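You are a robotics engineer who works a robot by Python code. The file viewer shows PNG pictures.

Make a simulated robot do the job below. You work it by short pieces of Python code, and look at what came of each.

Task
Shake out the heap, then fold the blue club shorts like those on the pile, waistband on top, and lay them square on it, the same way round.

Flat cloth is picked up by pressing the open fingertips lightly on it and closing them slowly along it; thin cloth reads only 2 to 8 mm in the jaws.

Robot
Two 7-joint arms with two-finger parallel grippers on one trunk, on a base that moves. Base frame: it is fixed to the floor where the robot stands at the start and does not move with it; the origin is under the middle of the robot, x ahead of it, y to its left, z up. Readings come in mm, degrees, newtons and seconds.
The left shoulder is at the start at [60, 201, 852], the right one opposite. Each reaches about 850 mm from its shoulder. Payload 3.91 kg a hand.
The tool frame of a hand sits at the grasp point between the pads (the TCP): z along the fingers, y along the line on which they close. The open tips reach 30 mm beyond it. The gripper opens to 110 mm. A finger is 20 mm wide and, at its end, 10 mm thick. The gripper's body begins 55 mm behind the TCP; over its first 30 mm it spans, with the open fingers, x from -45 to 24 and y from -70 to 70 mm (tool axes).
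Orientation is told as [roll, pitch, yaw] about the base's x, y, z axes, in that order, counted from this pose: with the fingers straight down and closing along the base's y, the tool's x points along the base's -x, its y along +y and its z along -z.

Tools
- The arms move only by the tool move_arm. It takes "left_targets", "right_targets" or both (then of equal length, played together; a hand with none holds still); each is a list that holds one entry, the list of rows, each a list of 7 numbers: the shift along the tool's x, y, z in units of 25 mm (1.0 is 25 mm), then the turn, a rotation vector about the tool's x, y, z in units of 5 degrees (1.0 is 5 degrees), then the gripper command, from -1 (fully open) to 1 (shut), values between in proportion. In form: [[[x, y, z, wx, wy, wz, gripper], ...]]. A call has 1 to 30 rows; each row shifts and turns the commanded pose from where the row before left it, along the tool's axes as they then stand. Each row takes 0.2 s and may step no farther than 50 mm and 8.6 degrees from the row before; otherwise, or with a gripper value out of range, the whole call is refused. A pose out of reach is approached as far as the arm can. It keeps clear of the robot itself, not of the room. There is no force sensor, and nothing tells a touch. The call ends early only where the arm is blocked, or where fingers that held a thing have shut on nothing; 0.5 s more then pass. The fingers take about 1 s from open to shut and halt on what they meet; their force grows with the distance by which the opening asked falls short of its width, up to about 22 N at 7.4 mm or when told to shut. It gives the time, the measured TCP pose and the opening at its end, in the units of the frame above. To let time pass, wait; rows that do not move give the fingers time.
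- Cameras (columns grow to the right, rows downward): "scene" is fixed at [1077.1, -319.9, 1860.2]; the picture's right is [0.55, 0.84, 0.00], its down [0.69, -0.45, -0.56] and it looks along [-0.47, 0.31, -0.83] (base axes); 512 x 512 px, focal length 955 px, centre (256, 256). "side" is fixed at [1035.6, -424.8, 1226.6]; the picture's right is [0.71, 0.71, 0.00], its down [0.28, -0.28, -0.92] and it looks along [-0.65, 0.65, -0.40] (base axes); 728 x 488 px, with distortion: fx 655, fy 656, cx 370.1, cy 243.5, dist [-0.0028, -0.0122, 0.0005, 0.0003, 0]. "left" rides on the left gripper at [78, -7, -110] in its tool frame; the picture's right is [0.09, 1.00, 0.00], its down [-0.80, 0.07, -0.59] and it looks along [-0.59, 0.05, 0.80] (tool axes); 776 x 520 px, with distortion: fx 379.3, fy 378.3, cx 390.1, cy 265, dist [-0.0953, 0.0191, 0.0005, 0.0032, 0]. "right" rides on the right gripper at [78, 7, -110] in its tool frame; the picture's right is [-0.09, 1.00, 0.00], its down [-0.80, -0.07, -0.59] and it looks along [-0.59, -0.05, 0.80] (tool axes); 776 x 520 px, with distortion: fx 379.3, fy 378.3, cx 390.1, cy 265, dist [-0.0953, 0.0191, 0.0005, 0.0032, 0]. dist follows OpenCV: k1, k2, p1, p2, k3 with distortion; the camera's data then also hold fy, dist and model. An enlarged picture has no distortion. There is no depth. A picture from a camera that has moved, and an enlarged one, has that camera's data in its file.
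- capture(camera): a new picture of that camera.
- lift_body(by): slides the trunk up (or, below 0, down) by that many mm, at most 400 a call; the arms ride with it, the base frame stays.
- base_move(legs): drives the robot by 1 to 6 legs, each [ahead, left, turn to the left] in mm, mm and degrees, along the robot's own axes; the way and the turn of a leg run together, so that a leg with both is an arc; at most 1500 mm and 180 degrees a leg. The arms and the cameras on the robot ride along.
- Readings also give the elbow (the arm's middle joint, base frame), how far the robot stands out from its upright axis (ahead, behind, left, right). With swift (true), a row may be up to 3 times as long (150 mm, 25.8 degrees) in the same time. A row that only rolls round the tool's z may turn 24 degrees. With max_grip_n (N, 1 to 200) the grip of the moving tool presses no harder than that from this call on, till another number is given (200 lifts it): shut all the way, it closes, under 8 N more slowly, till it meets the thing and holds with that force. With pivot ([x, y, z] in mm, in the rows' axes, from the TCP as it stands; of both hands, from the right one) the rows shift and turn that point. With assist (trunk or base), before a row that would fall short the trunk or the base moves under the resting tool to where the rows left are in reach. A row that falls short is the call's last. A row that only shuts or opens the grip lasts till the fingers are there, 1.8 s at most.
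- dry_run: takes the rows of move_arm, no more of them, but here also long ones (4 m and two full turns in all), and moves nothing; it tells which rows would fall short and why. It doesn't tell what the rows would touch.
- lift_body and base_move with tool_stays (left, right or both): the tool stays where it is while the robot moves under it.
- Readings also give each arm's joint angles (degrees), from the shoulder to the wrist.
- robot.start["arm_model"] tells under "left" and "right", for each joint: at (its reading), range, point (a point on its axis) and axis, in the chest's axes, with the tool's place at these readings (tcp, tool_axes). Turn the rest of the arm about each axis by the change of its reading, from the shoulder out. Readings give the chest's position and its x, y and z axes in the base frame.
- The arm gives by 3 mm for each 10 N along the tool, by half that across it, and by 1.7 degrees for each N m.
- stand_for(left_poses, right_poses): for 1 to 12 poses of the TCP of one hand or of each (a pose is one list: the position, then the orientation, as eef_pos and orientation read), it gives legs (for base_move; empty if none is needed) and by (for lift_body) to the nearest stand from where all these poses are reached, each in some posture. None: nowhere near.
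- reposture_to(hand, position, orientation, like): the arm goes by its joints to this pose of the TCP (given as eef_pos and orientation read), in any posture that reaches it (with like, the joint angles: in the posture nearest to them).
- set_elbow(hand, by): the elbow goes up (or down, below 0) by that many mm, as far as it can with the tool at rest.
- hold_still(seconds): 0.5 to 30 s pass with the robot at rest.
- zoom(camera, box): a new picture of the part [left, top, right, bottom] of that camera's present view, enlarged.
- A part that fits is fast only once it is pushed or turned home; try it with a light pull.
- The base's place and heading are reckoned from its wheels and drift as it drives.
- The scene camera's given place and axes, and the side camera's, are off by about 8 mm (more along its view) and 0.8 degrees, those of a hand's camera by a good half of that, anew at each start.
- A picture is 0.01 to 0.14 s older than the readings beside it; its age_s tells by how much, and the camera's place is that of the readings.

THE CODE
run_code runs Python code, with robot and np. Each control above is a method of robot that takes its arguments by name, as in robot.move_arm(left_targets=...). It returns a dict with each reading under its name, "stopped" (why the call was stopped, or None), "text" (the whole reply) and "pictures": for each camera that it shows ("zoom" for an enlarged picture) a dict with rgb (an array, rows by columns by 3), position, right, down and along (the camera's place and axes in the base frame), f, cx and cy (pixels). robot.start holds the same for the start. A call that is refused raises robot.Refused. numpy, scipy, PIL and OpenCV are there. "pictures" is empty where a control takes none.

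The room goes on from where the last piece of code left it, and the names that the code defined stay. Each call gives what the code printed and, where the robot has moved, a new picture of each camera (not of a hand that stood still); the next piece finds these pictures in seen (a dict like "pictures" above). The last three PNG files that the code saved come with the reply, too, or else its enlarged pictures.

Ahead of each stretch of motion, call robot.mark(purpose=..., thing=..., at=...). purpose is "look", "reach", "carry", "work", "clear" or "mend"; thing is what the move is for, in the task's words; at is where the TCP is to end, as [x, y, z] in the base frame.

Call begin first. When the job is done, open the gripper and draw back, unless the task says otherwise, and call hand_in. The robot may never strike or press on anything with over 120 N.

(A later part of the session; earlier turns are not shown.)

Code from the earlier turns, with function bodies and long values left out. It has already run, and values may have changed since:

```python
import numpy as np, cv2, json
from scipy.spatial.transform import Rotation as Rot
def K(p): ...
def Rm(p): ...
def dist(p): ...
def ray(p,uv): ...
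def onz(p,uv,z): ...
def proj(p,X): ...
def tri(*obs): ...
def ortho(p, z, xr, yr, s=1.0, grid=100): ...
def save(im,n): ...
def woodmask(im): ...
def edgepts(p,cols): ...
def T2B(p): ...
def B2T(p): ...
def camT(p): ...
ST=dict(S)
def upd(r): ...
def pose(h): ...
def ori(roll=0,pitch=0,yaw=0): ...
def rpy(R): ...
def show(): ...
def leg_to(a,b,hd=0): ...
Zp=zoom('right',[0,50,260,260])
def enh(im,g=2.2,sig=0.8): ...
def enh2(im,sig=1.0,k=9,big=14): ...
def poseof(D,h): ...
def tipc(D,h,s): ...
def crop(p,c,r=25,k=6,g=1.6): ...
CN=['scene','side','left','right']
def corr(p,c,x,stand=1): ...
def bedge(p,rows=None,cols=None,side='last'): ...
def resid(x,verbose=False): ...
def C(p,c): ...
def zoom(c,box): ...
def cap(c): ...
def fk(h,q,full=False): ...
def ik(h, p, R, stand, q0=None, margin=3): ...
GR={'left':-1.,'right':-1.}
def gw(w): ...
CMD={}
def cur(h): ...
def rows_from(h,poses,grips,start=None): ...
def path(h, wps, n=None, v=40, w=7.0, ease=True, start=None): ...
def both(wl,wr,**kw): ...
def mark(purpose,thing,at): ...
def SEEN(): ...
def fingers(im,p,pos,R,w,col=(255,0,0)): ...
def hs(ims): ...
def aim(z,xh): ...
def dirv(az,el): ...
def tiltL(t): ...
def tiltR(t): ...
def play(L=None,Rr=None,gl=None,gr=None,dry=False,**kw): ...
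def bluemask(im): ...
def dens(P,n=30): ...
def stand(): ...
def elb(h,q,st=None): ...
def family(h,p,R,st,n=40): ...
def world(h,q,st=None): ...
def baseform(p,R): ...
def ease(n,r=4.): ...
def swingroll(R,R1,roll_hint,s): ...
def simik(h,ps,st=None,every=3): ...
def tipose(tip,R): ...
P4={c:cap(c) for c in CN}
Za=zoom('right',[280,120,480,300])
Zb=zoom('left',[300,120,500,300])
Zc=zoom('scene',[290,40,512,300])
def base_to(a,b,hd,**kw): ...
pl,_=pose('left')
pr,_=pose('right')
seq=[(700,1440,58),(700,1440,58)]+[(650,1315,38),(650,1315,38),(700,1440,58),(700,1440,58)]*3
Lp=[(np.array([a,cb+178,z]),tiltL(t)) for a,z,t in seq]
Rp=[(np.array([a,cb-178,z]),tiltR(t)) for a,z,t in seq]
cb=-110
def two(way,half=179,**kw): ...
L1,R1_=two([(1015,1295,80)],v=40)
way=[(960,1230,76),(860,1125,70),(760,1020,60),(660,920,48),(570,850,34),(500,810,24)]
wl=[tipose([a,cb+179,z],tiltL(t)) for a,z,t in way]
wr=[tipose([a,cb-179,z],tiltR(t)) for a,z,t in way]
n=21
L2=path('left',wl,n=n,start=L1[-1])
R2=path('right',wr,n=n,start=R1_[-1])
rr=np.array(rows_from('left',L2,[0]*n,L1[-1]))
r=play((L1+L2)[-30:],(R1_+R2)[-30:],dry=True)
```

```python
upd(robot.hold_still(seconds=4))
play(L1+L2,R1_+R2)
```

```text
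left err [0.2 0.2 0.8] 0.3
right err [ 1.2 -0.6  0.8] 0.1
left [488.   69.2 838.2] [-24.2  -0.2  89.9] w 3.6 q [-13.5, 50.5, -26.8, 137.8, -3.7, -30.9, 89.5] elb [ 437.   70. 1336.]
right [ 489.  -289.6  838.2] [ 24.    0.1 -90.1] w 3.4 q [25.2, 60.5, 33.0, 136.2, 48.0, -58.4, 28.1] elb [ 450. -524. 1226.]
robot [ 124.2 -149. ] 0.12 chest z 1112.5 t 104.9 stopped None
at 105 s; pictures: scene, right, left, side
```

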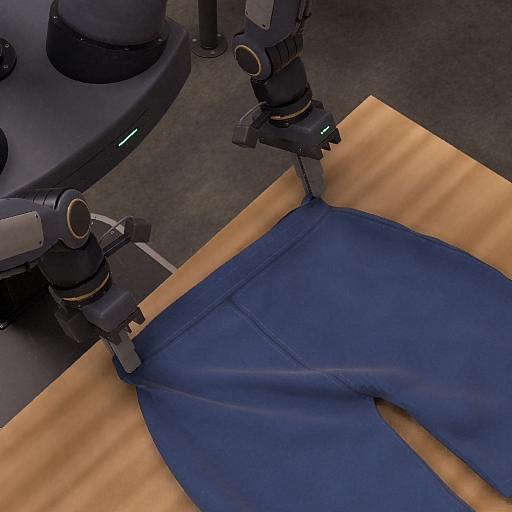

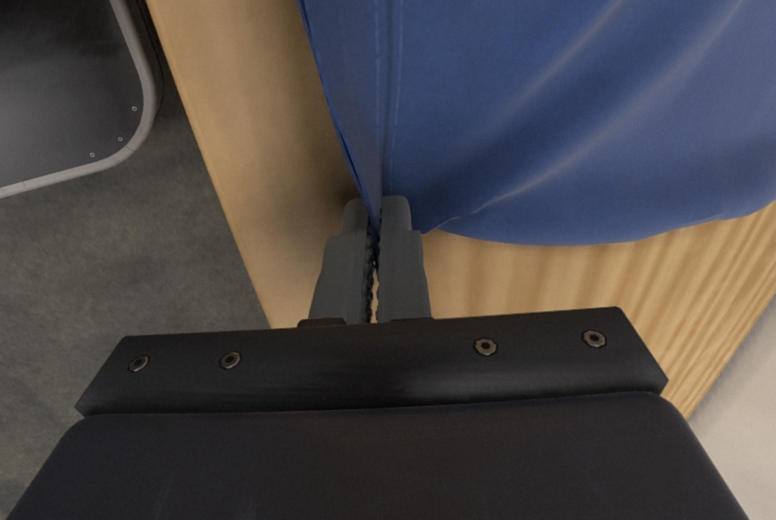

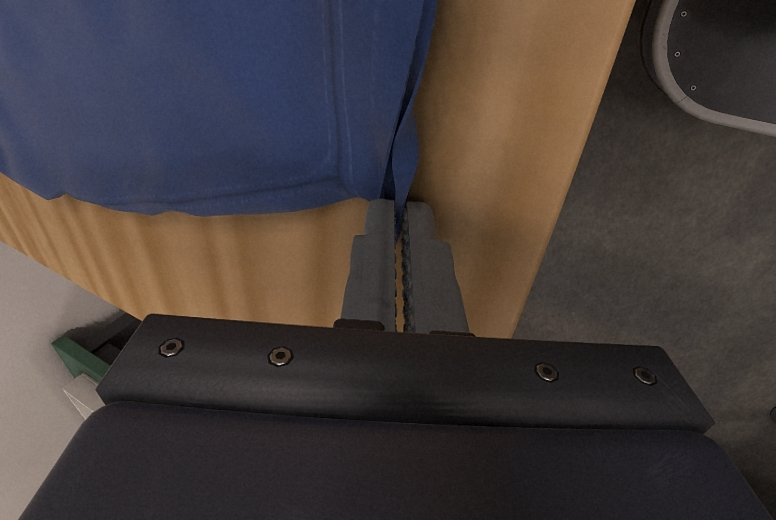

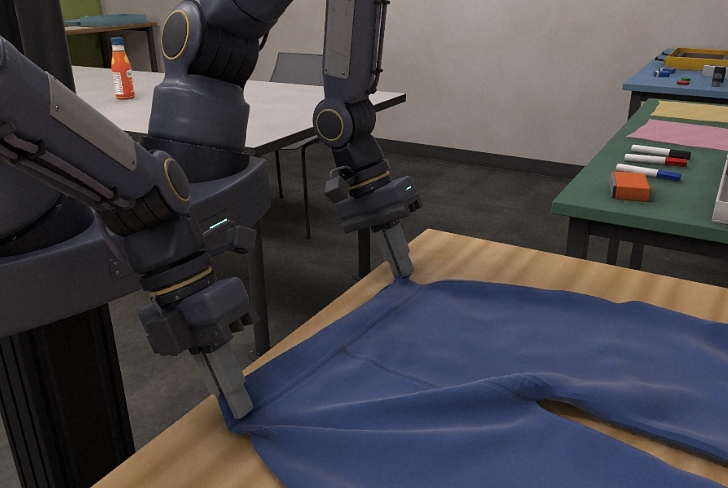

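```python
P5=SEEN()
save(hs([enh(ortho(P5[c],804,(420,1020),(-500,280),1.0),1.5,0) for c in('scene','side')]),'a')
def segd(p1,q1,p2,q2):
    t=np.linspace(0,1,9)[:,None];A=p1+(q1-p1)*t;B=p2+(q2-p2)*t;return np.linalg.norm(A[:,None]-B[None],axis=2).min()
def chain(h,q,st):
    P,RR,pts=world(h,q,st);return [pts[1],pts[3],pts[5],P]
def armgap(ql,qr,st):
    A=chain('left',ql,st);B=chain('right',qr,st);return min(segd(A[i],A[i+1],B[j],B[j+1]) for i in range(3) for j in range(3))
def foldposes(s,tl=25):
    th=np.pi*s
    Rr=ori(0,0,0);Rr=swingroll(tiltR(24),aim(dirv(0,24-90),[0,-1,0]),-180,s)
    pr=tipose([500,-110-179*np.cos(th),810+165*np.sin(th)],Rr)
    pl=tipose([905,-110-295*np.cos(th),805+270*np.sin(th)],ori(0,-tl,0))
    return pl,pr
print(foldposes(.5)[1][1][:,0])
res=[]
for a in(200,260,300):
  for b in(-150,-50,50,150):
    for hd in(0,-20,-35,-50):
        st=(a,b,hd,1112);ql=np.array([-20,70,-14,50,-9,60,20.]);qr=np.array(ST['right_joint angles']);E=[];Gp=[];el=[]
        for s in(0,.25,.5,.75,1):
            pl,pr=foldposes(s);ql,e1=ik('left',*pl,st,q0=ql);qr,e2=ik('right',*pr,st,q0=qr);E.append((round(e1),round(e2)));Gp.append(round(armgap(ql,qr,st)));el.append(round(qr[3]))
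        if np.max(E)<30: print(st,E,Gp,el)
```

```text
[-0.91354546  0.         -0.40673664]
(200, -150, -20, 1112) [(0, 0), (0, 0), (0, 0), (0, 0), (0, 0)] [189, 185, 120, 48, 97] [136, 135, 117, 96, 83]
(200, -150, -35, 1112) [(0, 0), (0, 0), (0, 0), (0, 0), (0, 0)] [209, 172, 87, 24, 61] [127, 126, 111, 91, 78]
(200, -150, -50, 1112) [(0, 0), (0, 0), (0, 0), (0, 0), (0, 0)] [199, 143, 48, 25, 5] [118, 118, 106, 88, 75]
(200, -50, -35, 1112) [(11, 0), (0, 0), (0, 0), (0, 0), (0, 0)] [225, 228, 174, 72, 88] [127, 130, 122, 108, 98]
(200, -50, -50, 1112) [(0, 0), (0, 0), (0, 0), (0, 0), (0, 0)] [234, 211, 138, 25, 50] [117, 121, 115, 104, 94]
(200, 50, -50, 1112) [(27, 0), (0, 0), (0, 0), (0, 0), (0, 0)] [250, 256, 222, 120, 110] [110, 117, 119, 115, 108]
(260, -150, -20, 1112) [(0, 0), (0, 0), (0, 0), (0, 0), (0, 0)] [229, 201, 123, 13, 71] [146, 144, 124, 102, 89]
(260, -150, -35, 1112) [(0, 0), (0, 0), (0, 0), (0, 0), (0, 0)] [229, 186, 92, 29, 31] [137, 137, 119, 99, 86]
(260, -150, -50, 1112) [(0, 0), (0, 0), (0, 0), (0, 0), (0, 0)] [218, 161, 48, 60, 28] [130, 130, 116, 97, 85]
(260, -50, -20, 1112) [(22, 0), (0, 9), (0, 0), (0, 0), (0, 0)] [243, 237, 206, 106, 103] [148, 149, 139, 121, 110]
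(260, -50, -35, 1112) [(0, 0), (0, 0), (0, 0), (0, 0), (0, 0)] [259, 249, 185, 66, 73] [138, 142, 132, 117, 106]
(260, -50, -50, 1112) [(0, 0), (0, 0), (0, 0), (0, 0), (0, 0)] [256, 230, 145, 37, 54] [129, 132, 126, 114, 104]
(260, 50, -50, 1112) [(2, 0), (0, 0), (0, 0), (0, 0), (0, 0)] [272, 290, 241, 122, 114] [121, 128, 131, 126, 118]
(300, -150, -20, 1112) [(0, 10), (0, 2), (0, 0), (0, 0), (0, 0)] [223, 211, 127, 11, 59] [149, 149, 128, 105, 92]
(300, -150, -35, 1112) [(0, 0), (0, 0), (0, 0), (0, 0), (0, 0)] [243, 199, 94, 55, 34] [144, 143, 124, 103, 90]
(300, -150, -50, 1112) [(0, 0), (0, 0), (0, 0), (0, 0), (0, 0)] [234, 178, 66, 82, 50] [137, 137, 122, 102, 90]
(300, -50, -35, 1112) [(0, 0), (0, 1), (0, 0), (0, 0), (0, 0)] [276, 263, 193, 77, 75] [145, 149, 138, 122, 110]
(300, -50, -50, 1112) [(0, 0), (0, 0), (0, 0), (0, 0), (0, 0)] [270, 244, 152, 71, 73] [136, 140, 133, 119, 109]
(300, 50, -35, 1112) [(26, 0), (0, 0), (0, 0), (0, 0), (0, 0)] [283, 301, 279, 170, 147] [137, 145, 146, 137, 127]
(300, 50, -50, 1112) [(0, 0), (0, 0), (0, 0), (0, 0), (0, 0)] [295, 302, 249, 137, 130] [127, 135, 138, 132, 124]
at 105 s; pictures: a.png
```

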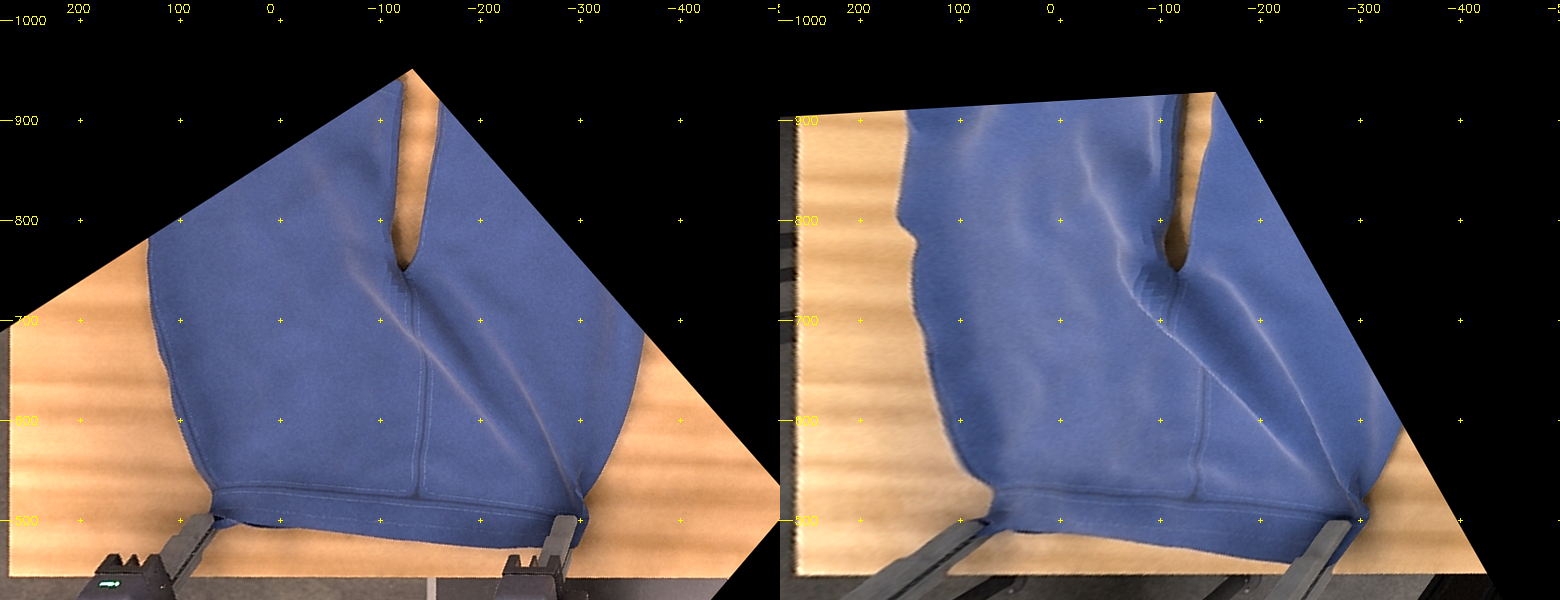

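```python
mark('work','blue club shorts: square the waistband',[466,76,836])
ps=path('left',[tipose([478,76,808],tiltL(24))],v=12);n=len(ps)
p1,R1=ps[-1]
op=[(p1-R1[:,2]*d,R1) for d in(1,3,5,12)]
play(L=ps+op,gl=[1]*n+[gw(14),gw(24),gw(28),gw(28)])
mark('reach','hem corner of the right leg of the blue club shorts',[905,-400,835])
ps=path('left',[(p1+[0,10,80],aim(dirv(0,-70),[-0.2,-1,0])),([560,-40,1200],ori(0,-5,20)),([600,-80,1290],ori(0,-3,0))],v=42)
r=play(L=ps,dry=True)
if 'every row' in r['text']: play(L=ps,gl=list(np.linspace(gw(28),gw(60),len(ps))))
```

```text
left err [ 0.6  0.3 -0.1] 0.2
left [461.5  76.3 846.3] [-24.1   0.2  89.9] w 28.2 q [-12.4, 48.8, -28.4, 142.7, -7.0, -34.5, 90.0] elb [ 433.   78. 1341.]
right [ 488.  -289.3  838.2] [ 24.    0.1 -90.1] w 3.4 q [25.2, 60.6, 33.0, 136.3, 48.0, -58.4, 28.1] elb [ 450. -524. 1226.]
robot [ 124.2 -149. ] 0.12 chest z 1113.0 t 106.7 stopped None
every row is in reach
left err [ 0.3 -0.8 -0.4] 0.3
left [ 600.3  -80.8 1289.6] [ 0.3 -3.   0. ] w 60.2 q [-48.0, 31.6, -29.1, 56.9, -5.3, 99.6, 20.8] elb [ 303.   28. 1429.]
right [ 488.1 -289.5  838.3] [ 24.    0.1 -90.1] w 3.4 q [25.2, 60.6, 33.0, 136.3, 48.0, -58.4, 28.1] elb [ 450. -524. 1226.]
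robot [ 124.2 -149. ] 0.12 chest z 1112.9 t 109.9 stopped None
at 110 s; pictures: scene, left, side
```

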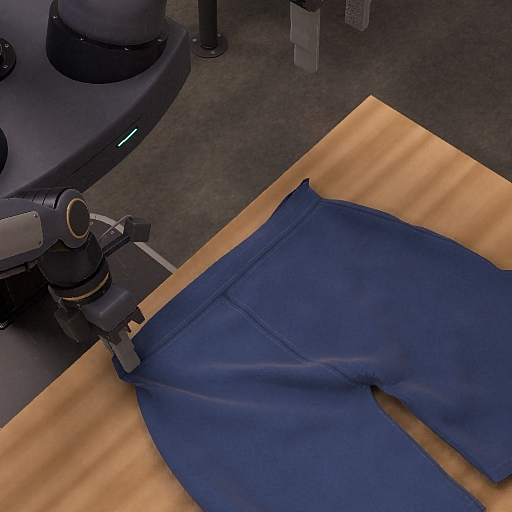

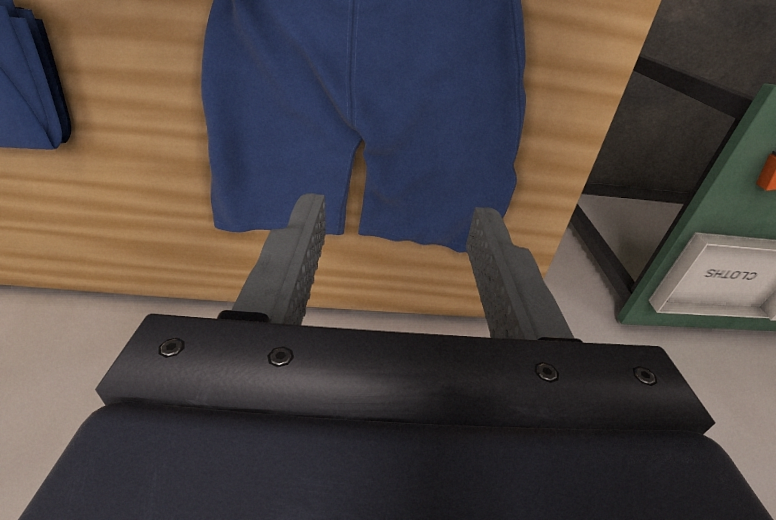

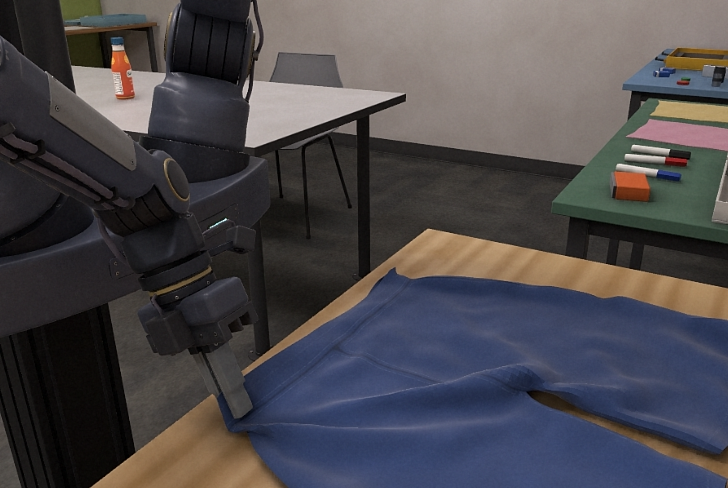

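```python
P6=SEEN();Z6=zoom('left',[170,0,560,262])
save(hs([enh(ortho(p,804,(420,1020),(-480,240),1.1),1.7,0) for p in(P6['scene'],Z6)]),'a')
save(hs([enh2(ortho(Z6,804,(500,1020),(-480,240),1.5,0),1.2,8)]),'b')
print('base',tri((P5['left'],(665,80)),(P5['scene'],(90,215))))
for z in(200,250,300): print(z,[onz(P5['right'],uv,z).round() for uv in[(160,100),(120,165),(0,198),(120,0)]],[onz(P5['left'],uv,z).round() for uv in[(655,50),(720,122),(775,130)]],[onz(P5['scene'],uv,z).round() for uv in[(175,272),(85,213)]])
```

```text
base (array([358.8, -80.3, 800.2]), [104.5, 104.5])
200 [array([ 360., -307.,  200.]), array([ 258., -393.,  200.]), array([  64., -393.,  200.]), array([ 358., -161.,  200.])] [array([341.,  12., 200.]), array([211.,  93., 200.]), array([136.,  88., 200.])] [array([153., 106., 200.]), array([-95.,  86., 200.])]
250 [array([ 367., -301.,  250.]), array([ 271., -381.,  250.]), array([  90., -381.,  250.]), array([ 364., -165.,  250.])] [array([348.,  11., 250.]), array([227.,  86., 250.]), array([157.,  81., 250.])] [array([177.,  84., 250.]), array([-63.,  65., 250.])]
300 [array([ 373., -294.,  300.]), array([ 285., -369.,  300.]), array([ 116., -368.,  300.]), array([ 371., -168.,  300.])] [array([356.,   9., 300.]), array([243.,  79., 300.]), array([178.,  75., 300.])] [array([201.,  63., 300.]), array([-32.,  44., 300.])]
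at 110 s; pictures: a.png, b.png
```

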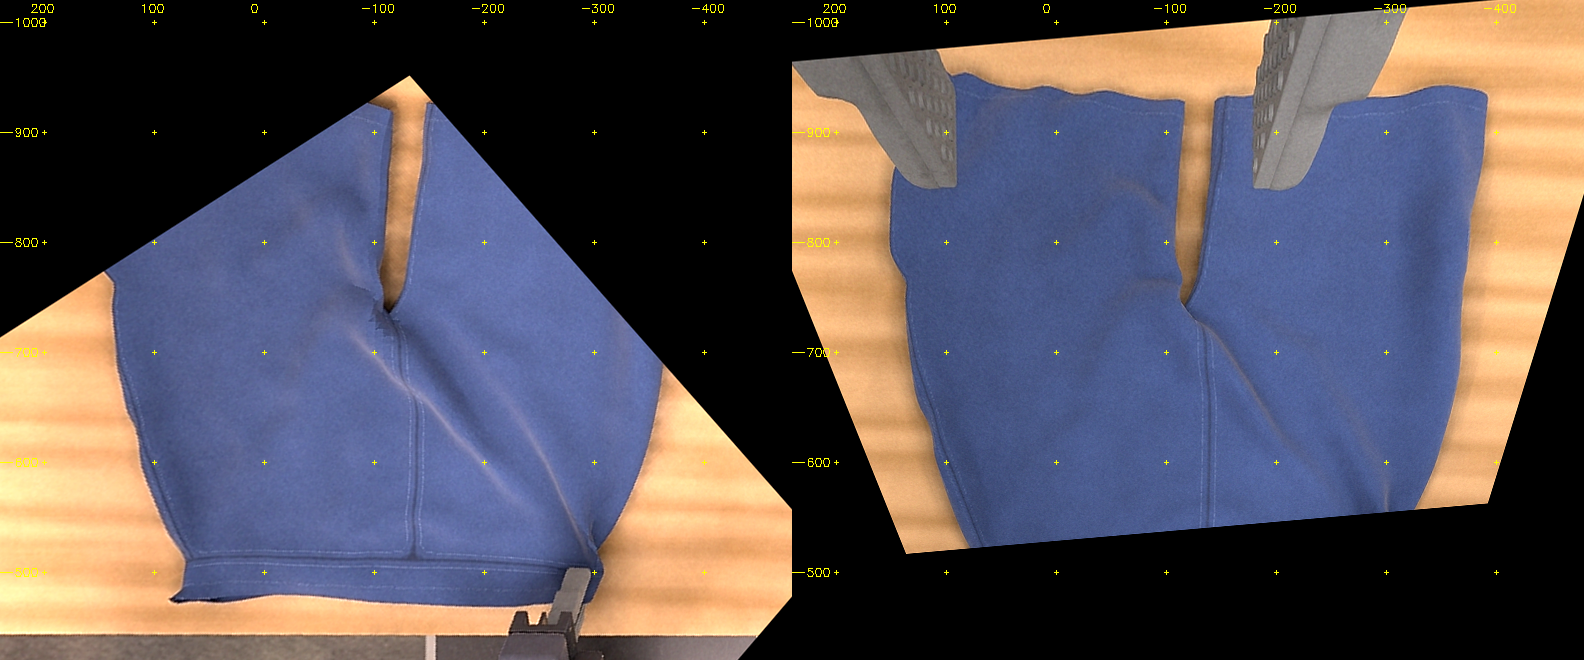

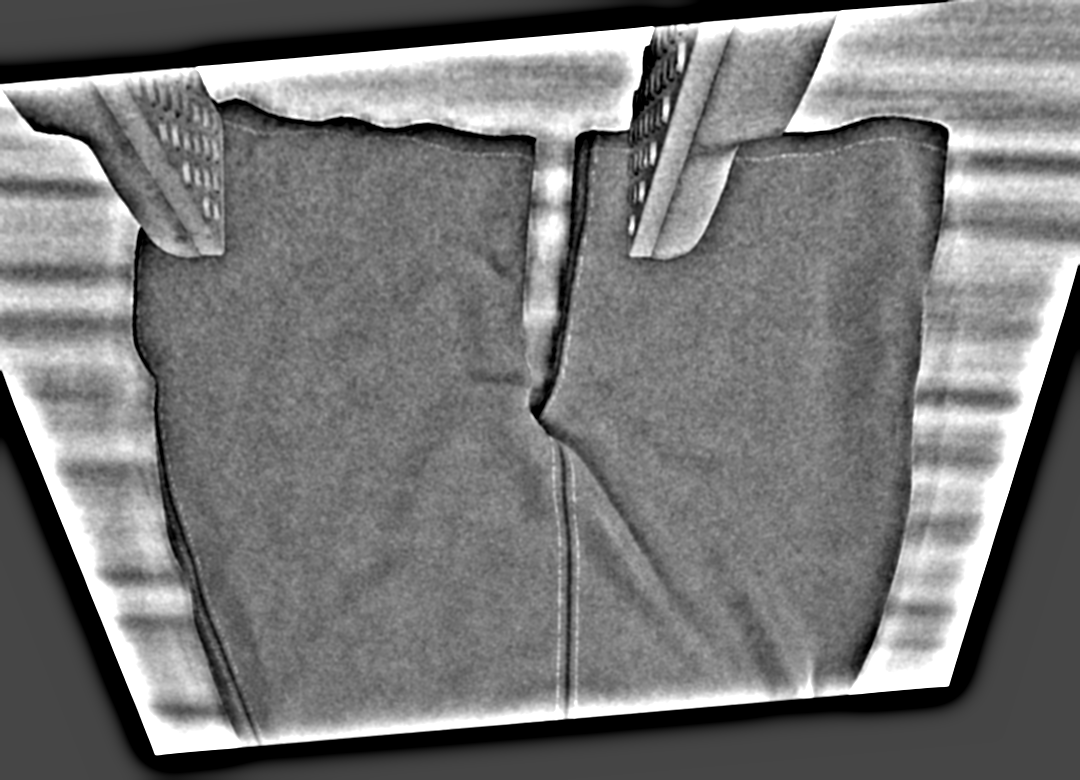

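```python
def legclear(st):
    Q=Rot.from_euler('z',-st[2],degrees=True).as_matrix()[:2,:2];d=np.abs(Q@(np.array([470,205])-np.array(st[:2])))-135
    return np.linalg.norm(np.maximum(d,0))-100
def emul(ps,st):
    s0=stand();Q=Rot.from_euler('z',s0[2]-st[2],degrees=True).as_matrix()
    return [(Q@(np.array(p)-[st[0],st[1],st[3]])+[s0[0],s0[1],s0[3]],Q@R) for p,R in ps]
def dry(L=None,Rr=None):
    a={}
    n=max(len(L or []),len(Rr or []))
    for h,ps in(('left',L),('right',Rr)):
        if ps is not None:
            ps=list(ps)+[ps[-1]]*(n-len(ps));a[h+'_targets']=[rows_from(h,ps,[GR[h]]*n)]
    return robot.dry_run(**a)['text']
def foldposes(s,tl=25,azr=0):
    th=np.pi*s
    Rr=swingroll(tiltR(24),aim(dirv(azr,-62),[0,-1,0]),-180,s)
    pr=tipose([500,-116-173*np.cos(th),810+165*np.sin(th)],Rr)
    pl=tipose([905,-118-257*np.cos(th),802+240*np.sin(th)],ori(0,-tl,0))
    return pl,pr
ss=[0,.125,.25,.375,.5,.625,.75,.875,1]
for st in[(220,-50,-20,1112),(240,0,-30,1112),(220,30,-40,1112),(250,30,-50,1112),(200,0,-35,1112),(260,-40,-10,1112),(240,0,-30,1146)]:
    Lq=emul([(np.array([800,-300,1050.]),ori(0,-20,0))]+[foldposes(s)[0] for s in ss],st);Rq=emul([foldposes(0)[1]]+[foldposes(s,azr=25)[1] for s in ss],st)
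    print(st,round(legclear(st)),dry(Lq,Rq))
```

```text
(220, -50, -20, 1112) 91 left hand would fall short: row 2, 3 (row 2: joint 4 at its end (1 is at the shoulder); short by 62.0 mm and 1.0 degrees; another posture of the arm reaches the last pose; with assist the robot looks for a place from which the rows are in reach)
right hand would fall short: row 9, 10 (row 9: the arm would meet the robot's body; short by 31.0 mm and 11.0 degrees; the last pose is in reach with the trunk moved by -200.0 mm; with assist the robot looks for a place from which the rows are in reach)
(240, 0, -30, 1112) 58 left hand would fall short: row 2, 3 (row 2: joint 4 at its end (1 is at the shoulder); short by 39.0 mm and 1.0 degrees; another posture of the arm reaches the last pose; with assist the robot looks for a place from which the rows are in reach)
right hand would fall short: row 9, 10 (row 9: the arm would meet the other arm; short by 39.0 mm and 14.0 degrees; the last pose is in reach with the trunk moved by -200.0 mm; with assist the robot looks for a place from which the rows are in reach)
(220, 30, -40, 1112) 60 left hand would fall short: row 2, 3 (row 2: joint 4 at its end (1 is at the shoulder); short by 37.0 mm and 1.0 degrees; another posture of the arm reaches the last pose; with assist the robot looks for a place from which the rows are in reach)
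right hand would fall short: row 9, 10 (row 9: the arm would meet the robot's body; short by 31.0 mm and 11.0 degrees; the last pose is in reach with the trunk moved by -200.0 mm; with assist the robot looks for a place from which the rows are in reach)
(250, 30, -50, 1112) 46 right hand would fall short: row 8, 9, 10 (row 8: the arm would meet the other arm; short by 30.0 mm and 11.0 degrees; no clear posture reaches the last pose from here; it does with the base 0.0 mm ahead and 100.0 to the left and the trunk moved by -150.0; with assist the robot looks for a place from which the rows are in reach)
(200, 0, -35, 1112) 88 left hand would fall short: row 2, 3 (row 2: joint 4 at its end (1 is at the shoulder); short by 53.0 mm and 1.0 degrees; another posture of the arm reaches the last pose; with assist the robot looks for a place from which the rows are in reach)
right hand would fall short: row 9, 10 (row 9: the arm would meet the robot's body; short by 31.0 mm and 11.0 degrees; the last pose is in reach with the trunk moved by -200.0 mm; with assist the robot looks for a place from which the rows are in reach)
(260, -40, -10, 1112) 46 left hand would fall short: row 2, 3, 4 (row 2: joint 4 at its end (1 is at the shoulder); short by 95.0 mm and 2.0 degrees; another posture of the arm reaches the last pose; with assist the robot looks for a place from which the rows are in reach)
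right hand would fall short: row 1, 2, 3, 4, 5, 6, 7, 8, 9, 10 (row 1: the arm would meet the robot's body; short by 13.0 mm and 1.0 degrees; the last pose is in reach with the trunk moved by -150.0 mm; with assist the robot looks for a place from which the rows are in reach)
(240, 0, -30, 1146) 58 left hand would fall short: row 2, 3 (row 2: joint 4 at its end (1 is at the shoulder); short by 46.0 mm and 1.0 degrees; another posture of the arm reaches the last pose; with assist the robot looks for a place from which the rows are in reach)
right hand would fall short: row 8, 9, 10 (row 8: the arm would meet the robot's body; short by 4.0 mm and 1.0 degrees; the last pose is in reach with the trunk moved by -250.0 mm; with assist the robot looks for a place from which the rows are in reach)
at 110 s; pictures: scene, side
```

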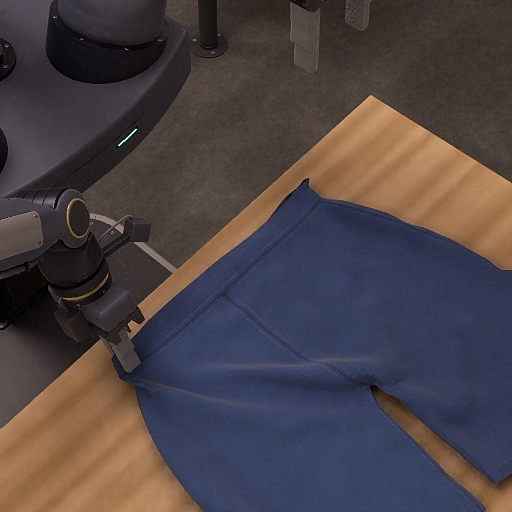

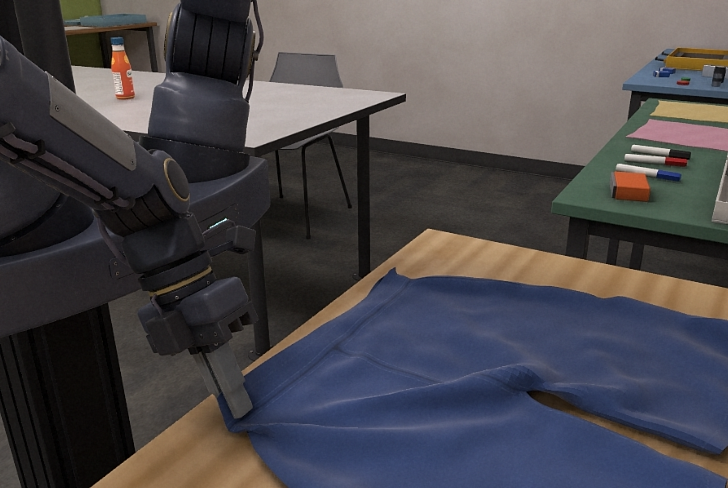

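```python
REND=aim(dirv(10,-75),[0,-1,0])
def foldposes(s,tl=28):
    th=np.pi*s
    Rr=swingroll(tiltR(24),REND,-180,s)
    pr=tipose([500+5*s,-116-173*np.cos(th),810+6*s+165*np.sin(th)],Rr)
    pl=tipose([905,-118-257*np.cos(th),802+12*s+240*np.sin(th)],ori(0,-tl,0))
    return pl,pr
for A in[(170,-190,-15,1112),(180,-200,-15,1112),(190,-220,-10,1112),(170,-200,-20,1112),(180,-200,-15,1070)]:
    B=(A[0],A[1]+200,A[2],A[3])
    Lq=emul([(np.array([800,-300,1050.]),ori(0,-20,0))]+[foldposes(s)[0] for s in(0,.125,.25,.37)],A)+emul([foldposes(s)[0] for s in(.63,.75,.875,1)],B)
    Rq=emul([foldposes(0)[1]]+[foldposes(s)[1] for s in(0,.1,.2,.3)],A)+emul([foldposes(s)[1] for s in(.7,.8,.9,1)],B)
    print(A,round(legclear(B)),dry(Lq,Rq))
```

```text
(170, -190, -15, 1112) 67 every row is in reach
(180, -200, -15, 1112) 66 every row is in reach
(190, -220, -10, 1112) 69 every row is in reach
(170, -200, -20, 1112) 78 every row is in reach
(180, -200, -15, 1070) 66 every row is in reach
at 110 s; pictures: scene, side
```

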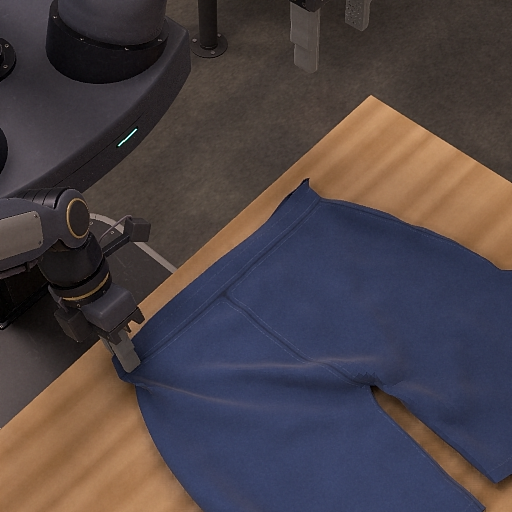

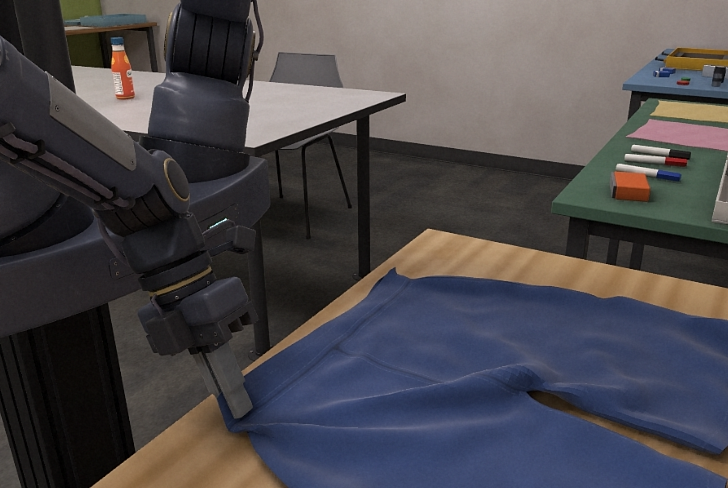

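```python
mark('reach','hem corner of the right leg of the blue club shorts',[891,-375,828])
base_to(180,-200,-15,tool_stays='right')
P7={c:cap(c) for c in CN};Z7=zoom('left',[330,0,700,250]);Z7b=zoom('left',[60,0,400,250]);Zs=zoom('side',[540,250,728,400])
save(hs([enh(ortho(p,804,(600,1020),(-480,240),1.1),1.7,0) for p in(Z7,Z7b)]),'a');save(hs([enh(Z7['rgb'],1.7,0),enh(Zs['rgb'],1.7,0)]),'b')
```

```text
left [ 657.8 -257.9 1290. ] [  0.3  -3.1 -15. ] w 60.2 q [-48.0, 31.6, -29.2, 56.9, -5.3, 99.6, 20.8] elb [ 398.  -76. 1429.]
right [ 488.2 -290.1  838.4] [ 24.   -0.1 -90.4] w 3.2 q [3.1, 74.7, 38.2, 132.3, 54.0, -68.4, 30.0] elb [ 488. -540. 1191.]
robot [ 176.  -202.7] -14.88 chest z 1113.0 t 112.6 stopped None
at 113 s; pictures: scene, left, side, a.png, b.png
```

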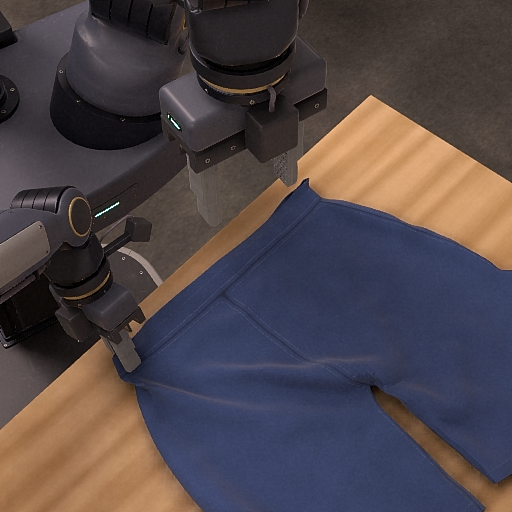

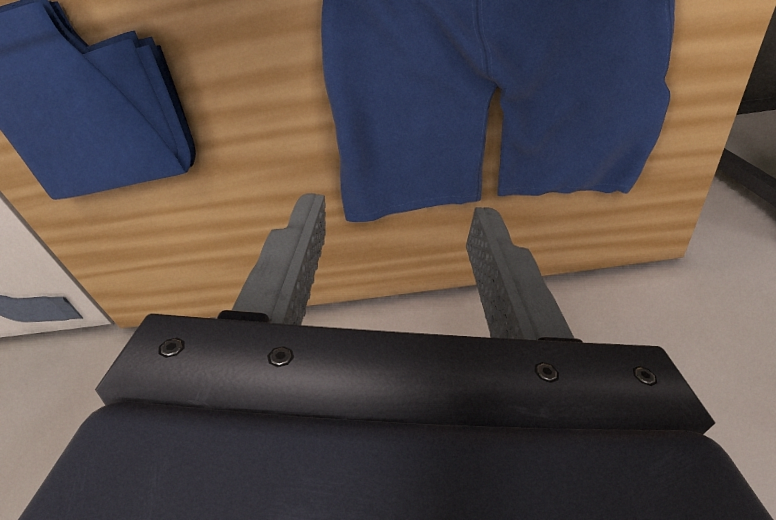

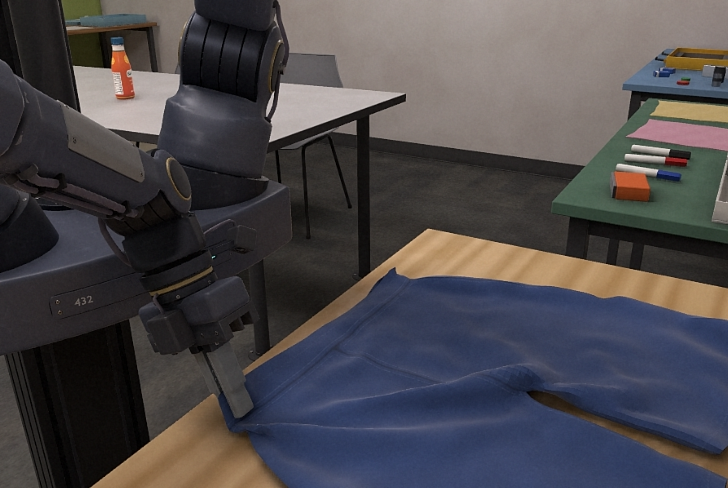

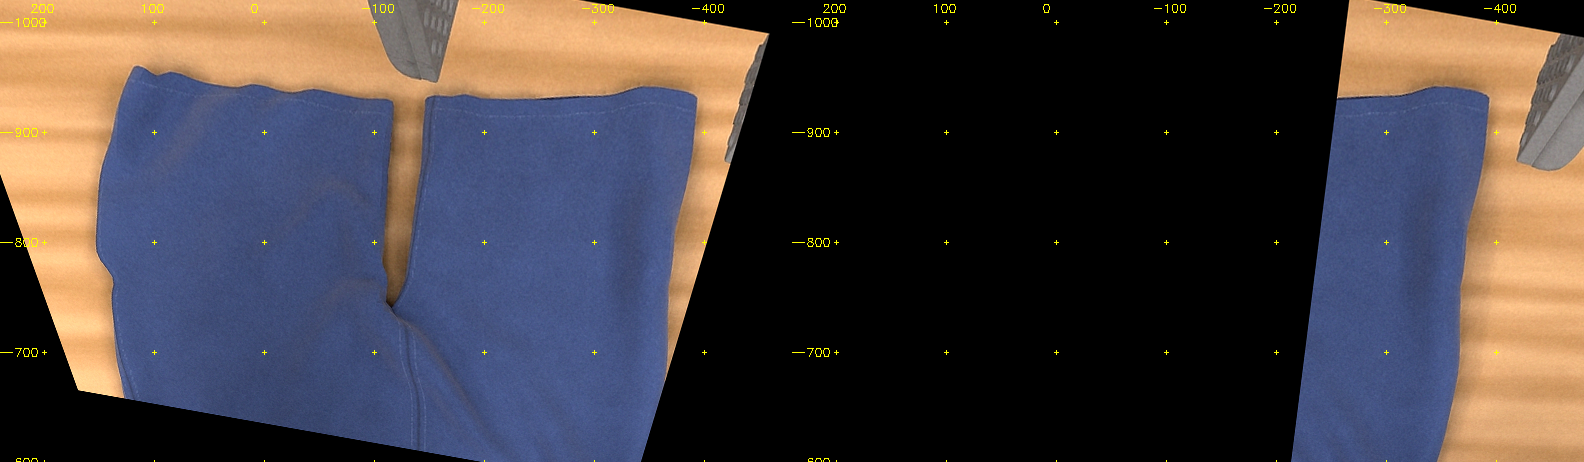

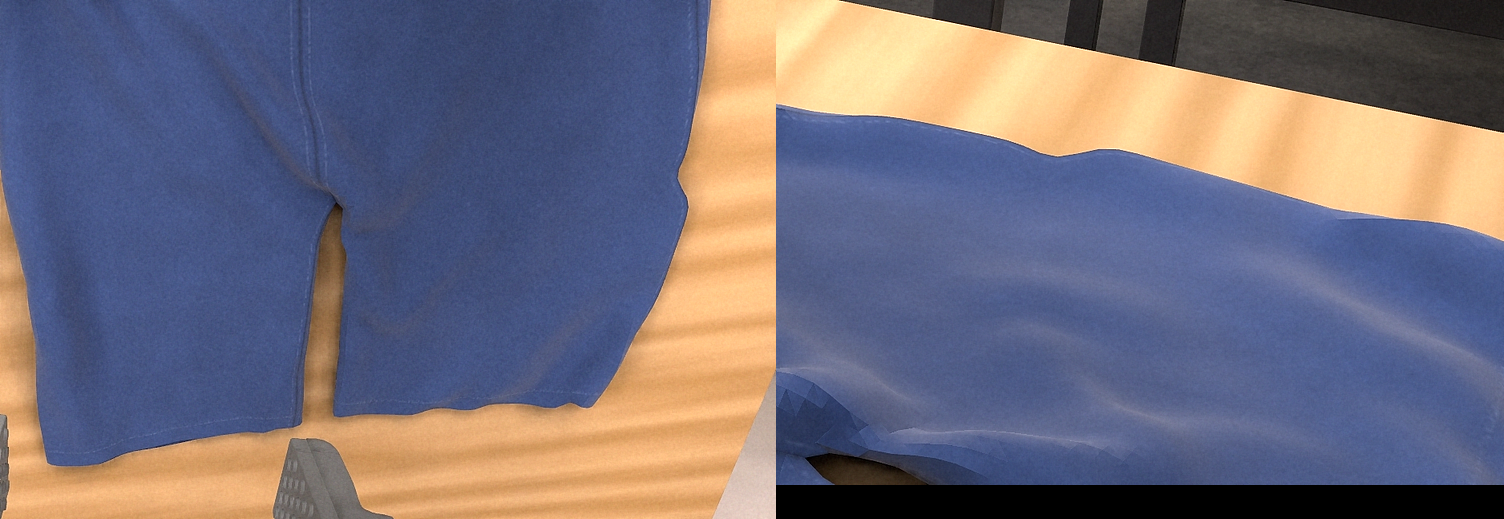

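```python
Z8=zoom('left',[0,0,220,215]);Zp1=C(Zp,'right')
save(hs([enh(Z8['rgb'],1.7,0),enh(Zp1['rgb'],1.7,0)]),'a')
save(hs([enh(ortho(p,838,(470,830),(-960,-560),1.8,50),1.7,0) for p in(Z8,Zp1)]),'b')
```

```text
at 113 s; pictures: a.png, b.png
```

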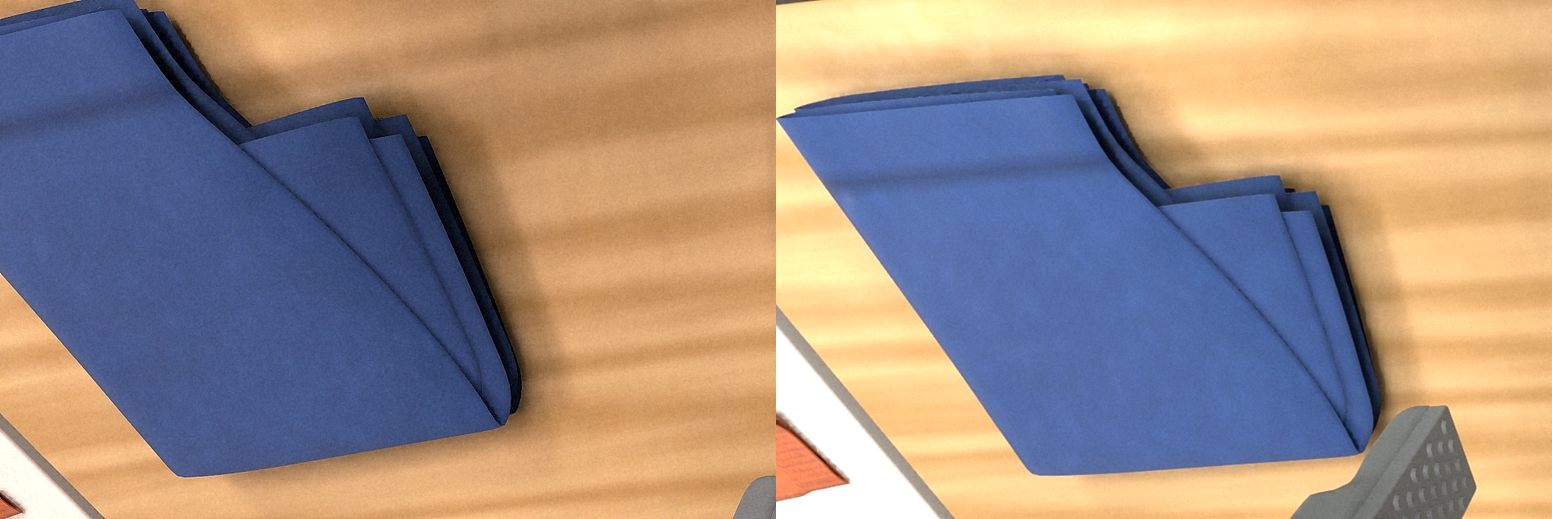

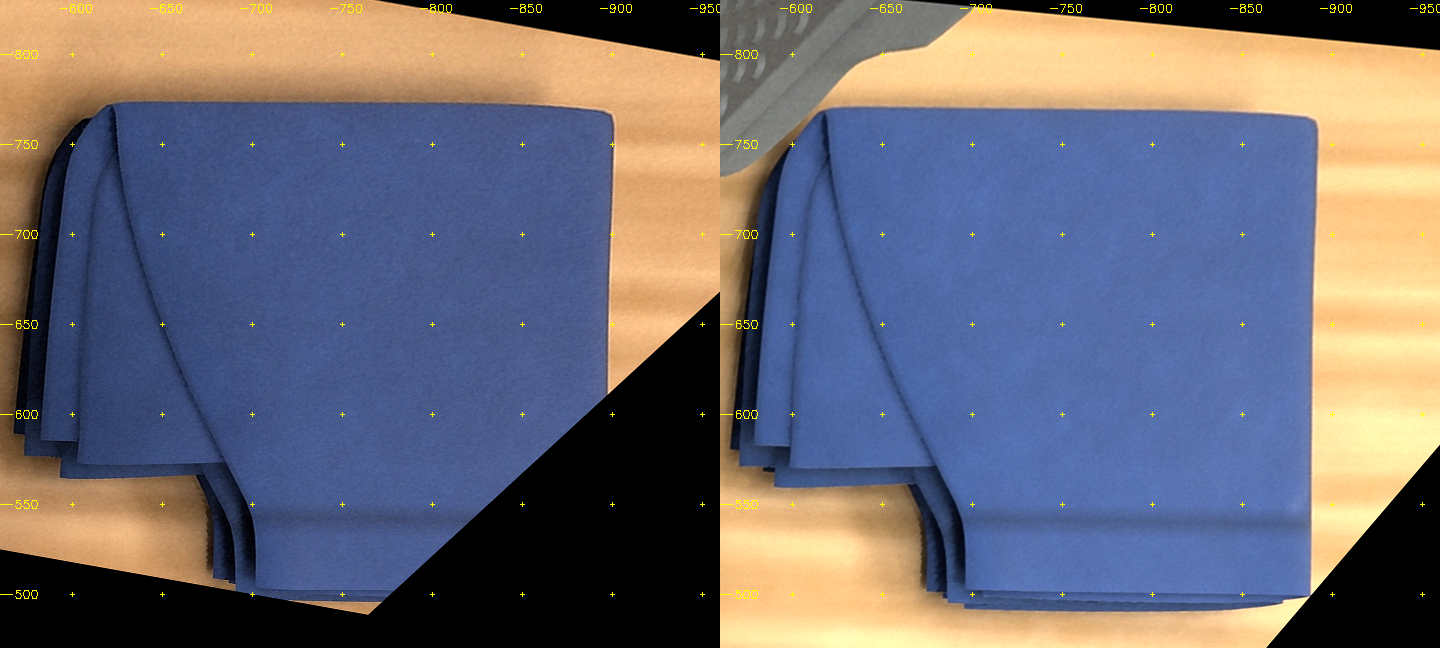

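```python
def lowest(R,w):
    return min((R@np.array([x,s*(w/2+y),30]))[2] for x in(-8.5,8.5) for y in(0,8) for s in(-1,1))
def pinchpose(a,b,R,w,zlow):
    t=R@np.array([0,0,30.]);return (np.array([a-t[0],b-t[1],zlow-lowest(R,w)]),R)
Rp_=ori(-3.5,0,0);Rp_=Rot.from_euler('z',12,degrees=True).as_matrix()@Rot.from_euler('y',-14,degrees=True).as_matrix()@Rp_
print(Rp_[:,1],Rp_[:,2])
G=pinchpose(925,112,Rp_,56,798.5)
mark('reach','rippled left leg of the blue club shorts',G[0])
ps=path('left',[(G[0]+[-40,-30,130],Rp_),(G[0]+[0,0,45],Rp_)],v=42)
print(dry(ps+[G]));play(L=ps,gl=gw(56))
Z=zoom('left',[230,60,560,280]);im=enh(Z['rgb'],1.8,0).copy();fingers(im,Z,*G,56);save(im,'a')
```

```text
[-0.19307765  0.9793938  -0.05923514] [ 0.24888665 -0.00950991 -0.96848593]
every row is in reach
left err [ 0.1 -0.1 -0. ] 0.1
left [917.6 112.2 876.7] [ -3.6 -14.1  12. ] w 56.3 q [17.2, 62.5, -27.3, 49.6, 13.8, 47.1, -8.7] elb [ 602.   37. 1229.]
right [ 488.6 -289.3  838.4] [ 23.9  -0.1 -90.4] w 3.2 q [3.1, 74.7, 38.3, 132.3, 54.1, -68.4, 30.0] elb [ 488. -540. 1191.]
robot [ 175.9 -202.6] -14.88 chest z 1112.6 t 117.0 stopped None
at 117 s; pictures: scene, left, side, a.png
```

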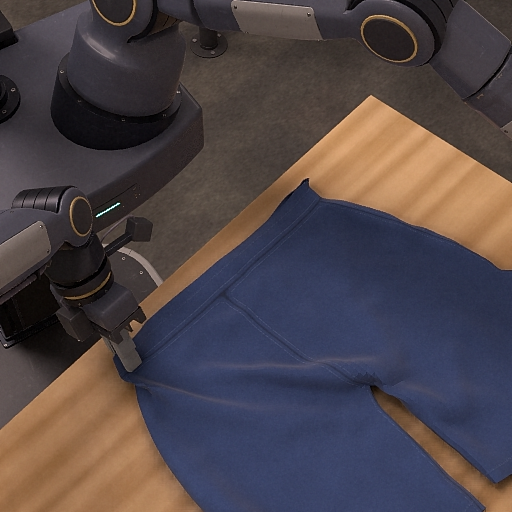

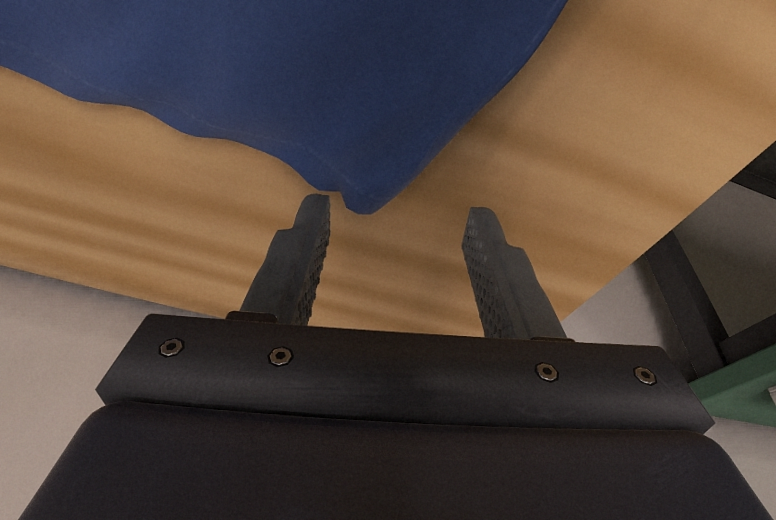

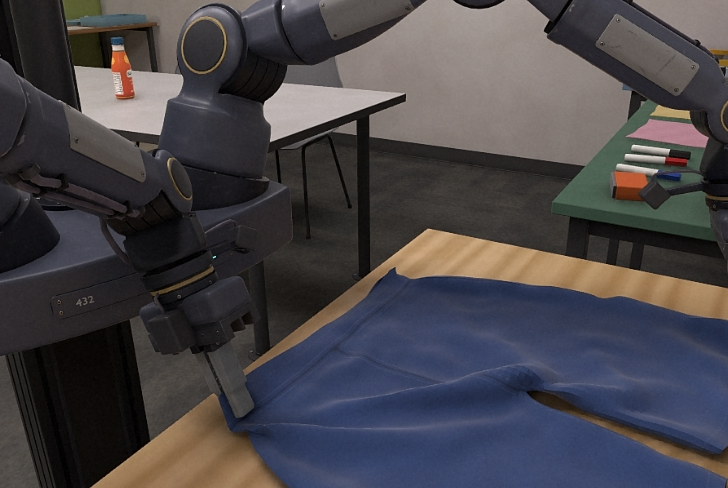

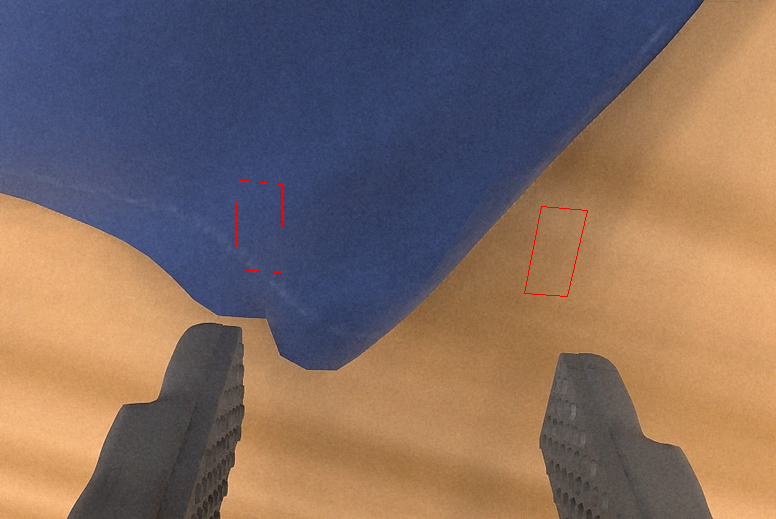

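```python
print(tri((Z,(325,370)),(Z7,(591,407))),tri((Z,(222,316)),(Z7,(556,408))),tri((Z,(268,318)),(Z7,(572,403))))
print([onz(Z,uv,812).round() for uv in[(420,300),(500,215),(600,105)]])
```

```text
(array([941.6, 100.7, 832.6]), [0.2, 0.2]) (array([944.4,  76.7, 821.6]), [0.2, 0.2]) (array([937.9,  86.7, 826.4]), [0.7, 0.7])
[array([933., 118., 812.]), array([907., 127., 812.]), array([881., 135., 812.])]
at 117 s; pictures: none, as the robot has not moved
```

```python
def pinch(h,G,w,n=8,v=18):
    ps=path(h,[G],v=v);k=len(ps)
    kw={('L' if h=='left' else 'Rr'):ps,('gl' if h=='left' else 'gr'):gw(w)}
    play(**kw,quiet=True);print('press',(pose(h)[0]-G[0]).round(1))
    gs=list(np.linspace(gw(w),1,n+1))[1:]+[1,1]
    kw={('L' if h=='left' else 'Rr'):[G]*len(gs),('gl' if h=='left' else 'gr'):gs}
    play(**kw)
G=pinchpose(915,108,Rp_,62,798.5)
pinch('left',G,62)
Z=zoom('left',[230,60,560,280])
```

```text
press [ 0.4 -0.   2. ]
left err [ 0.4 -0.7  1.6] 0.1
left [908.  107.5 833.5] [ -3.6 -14.1  12. ] w 7.7 q [18.4, 65.5, -26.0, 52.0, 14.2, 41.6, -9.4] elb [ 608.   38. 1211.]
right [ 488.5 -289.5  838.4] [ 23.9  -0.1 -90.4] w 3.2 q [3.1, 74.7, 38.3, 132.3, 54.1, -68.4, 30.0] elb [ 487. -541. 1191.]
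robot [ 175.9 -202.6] -14.88 chest z 1112.7 t 126.5 stopped None
at 127 s; pictures: scene, left, side, 165_zoom.png
```

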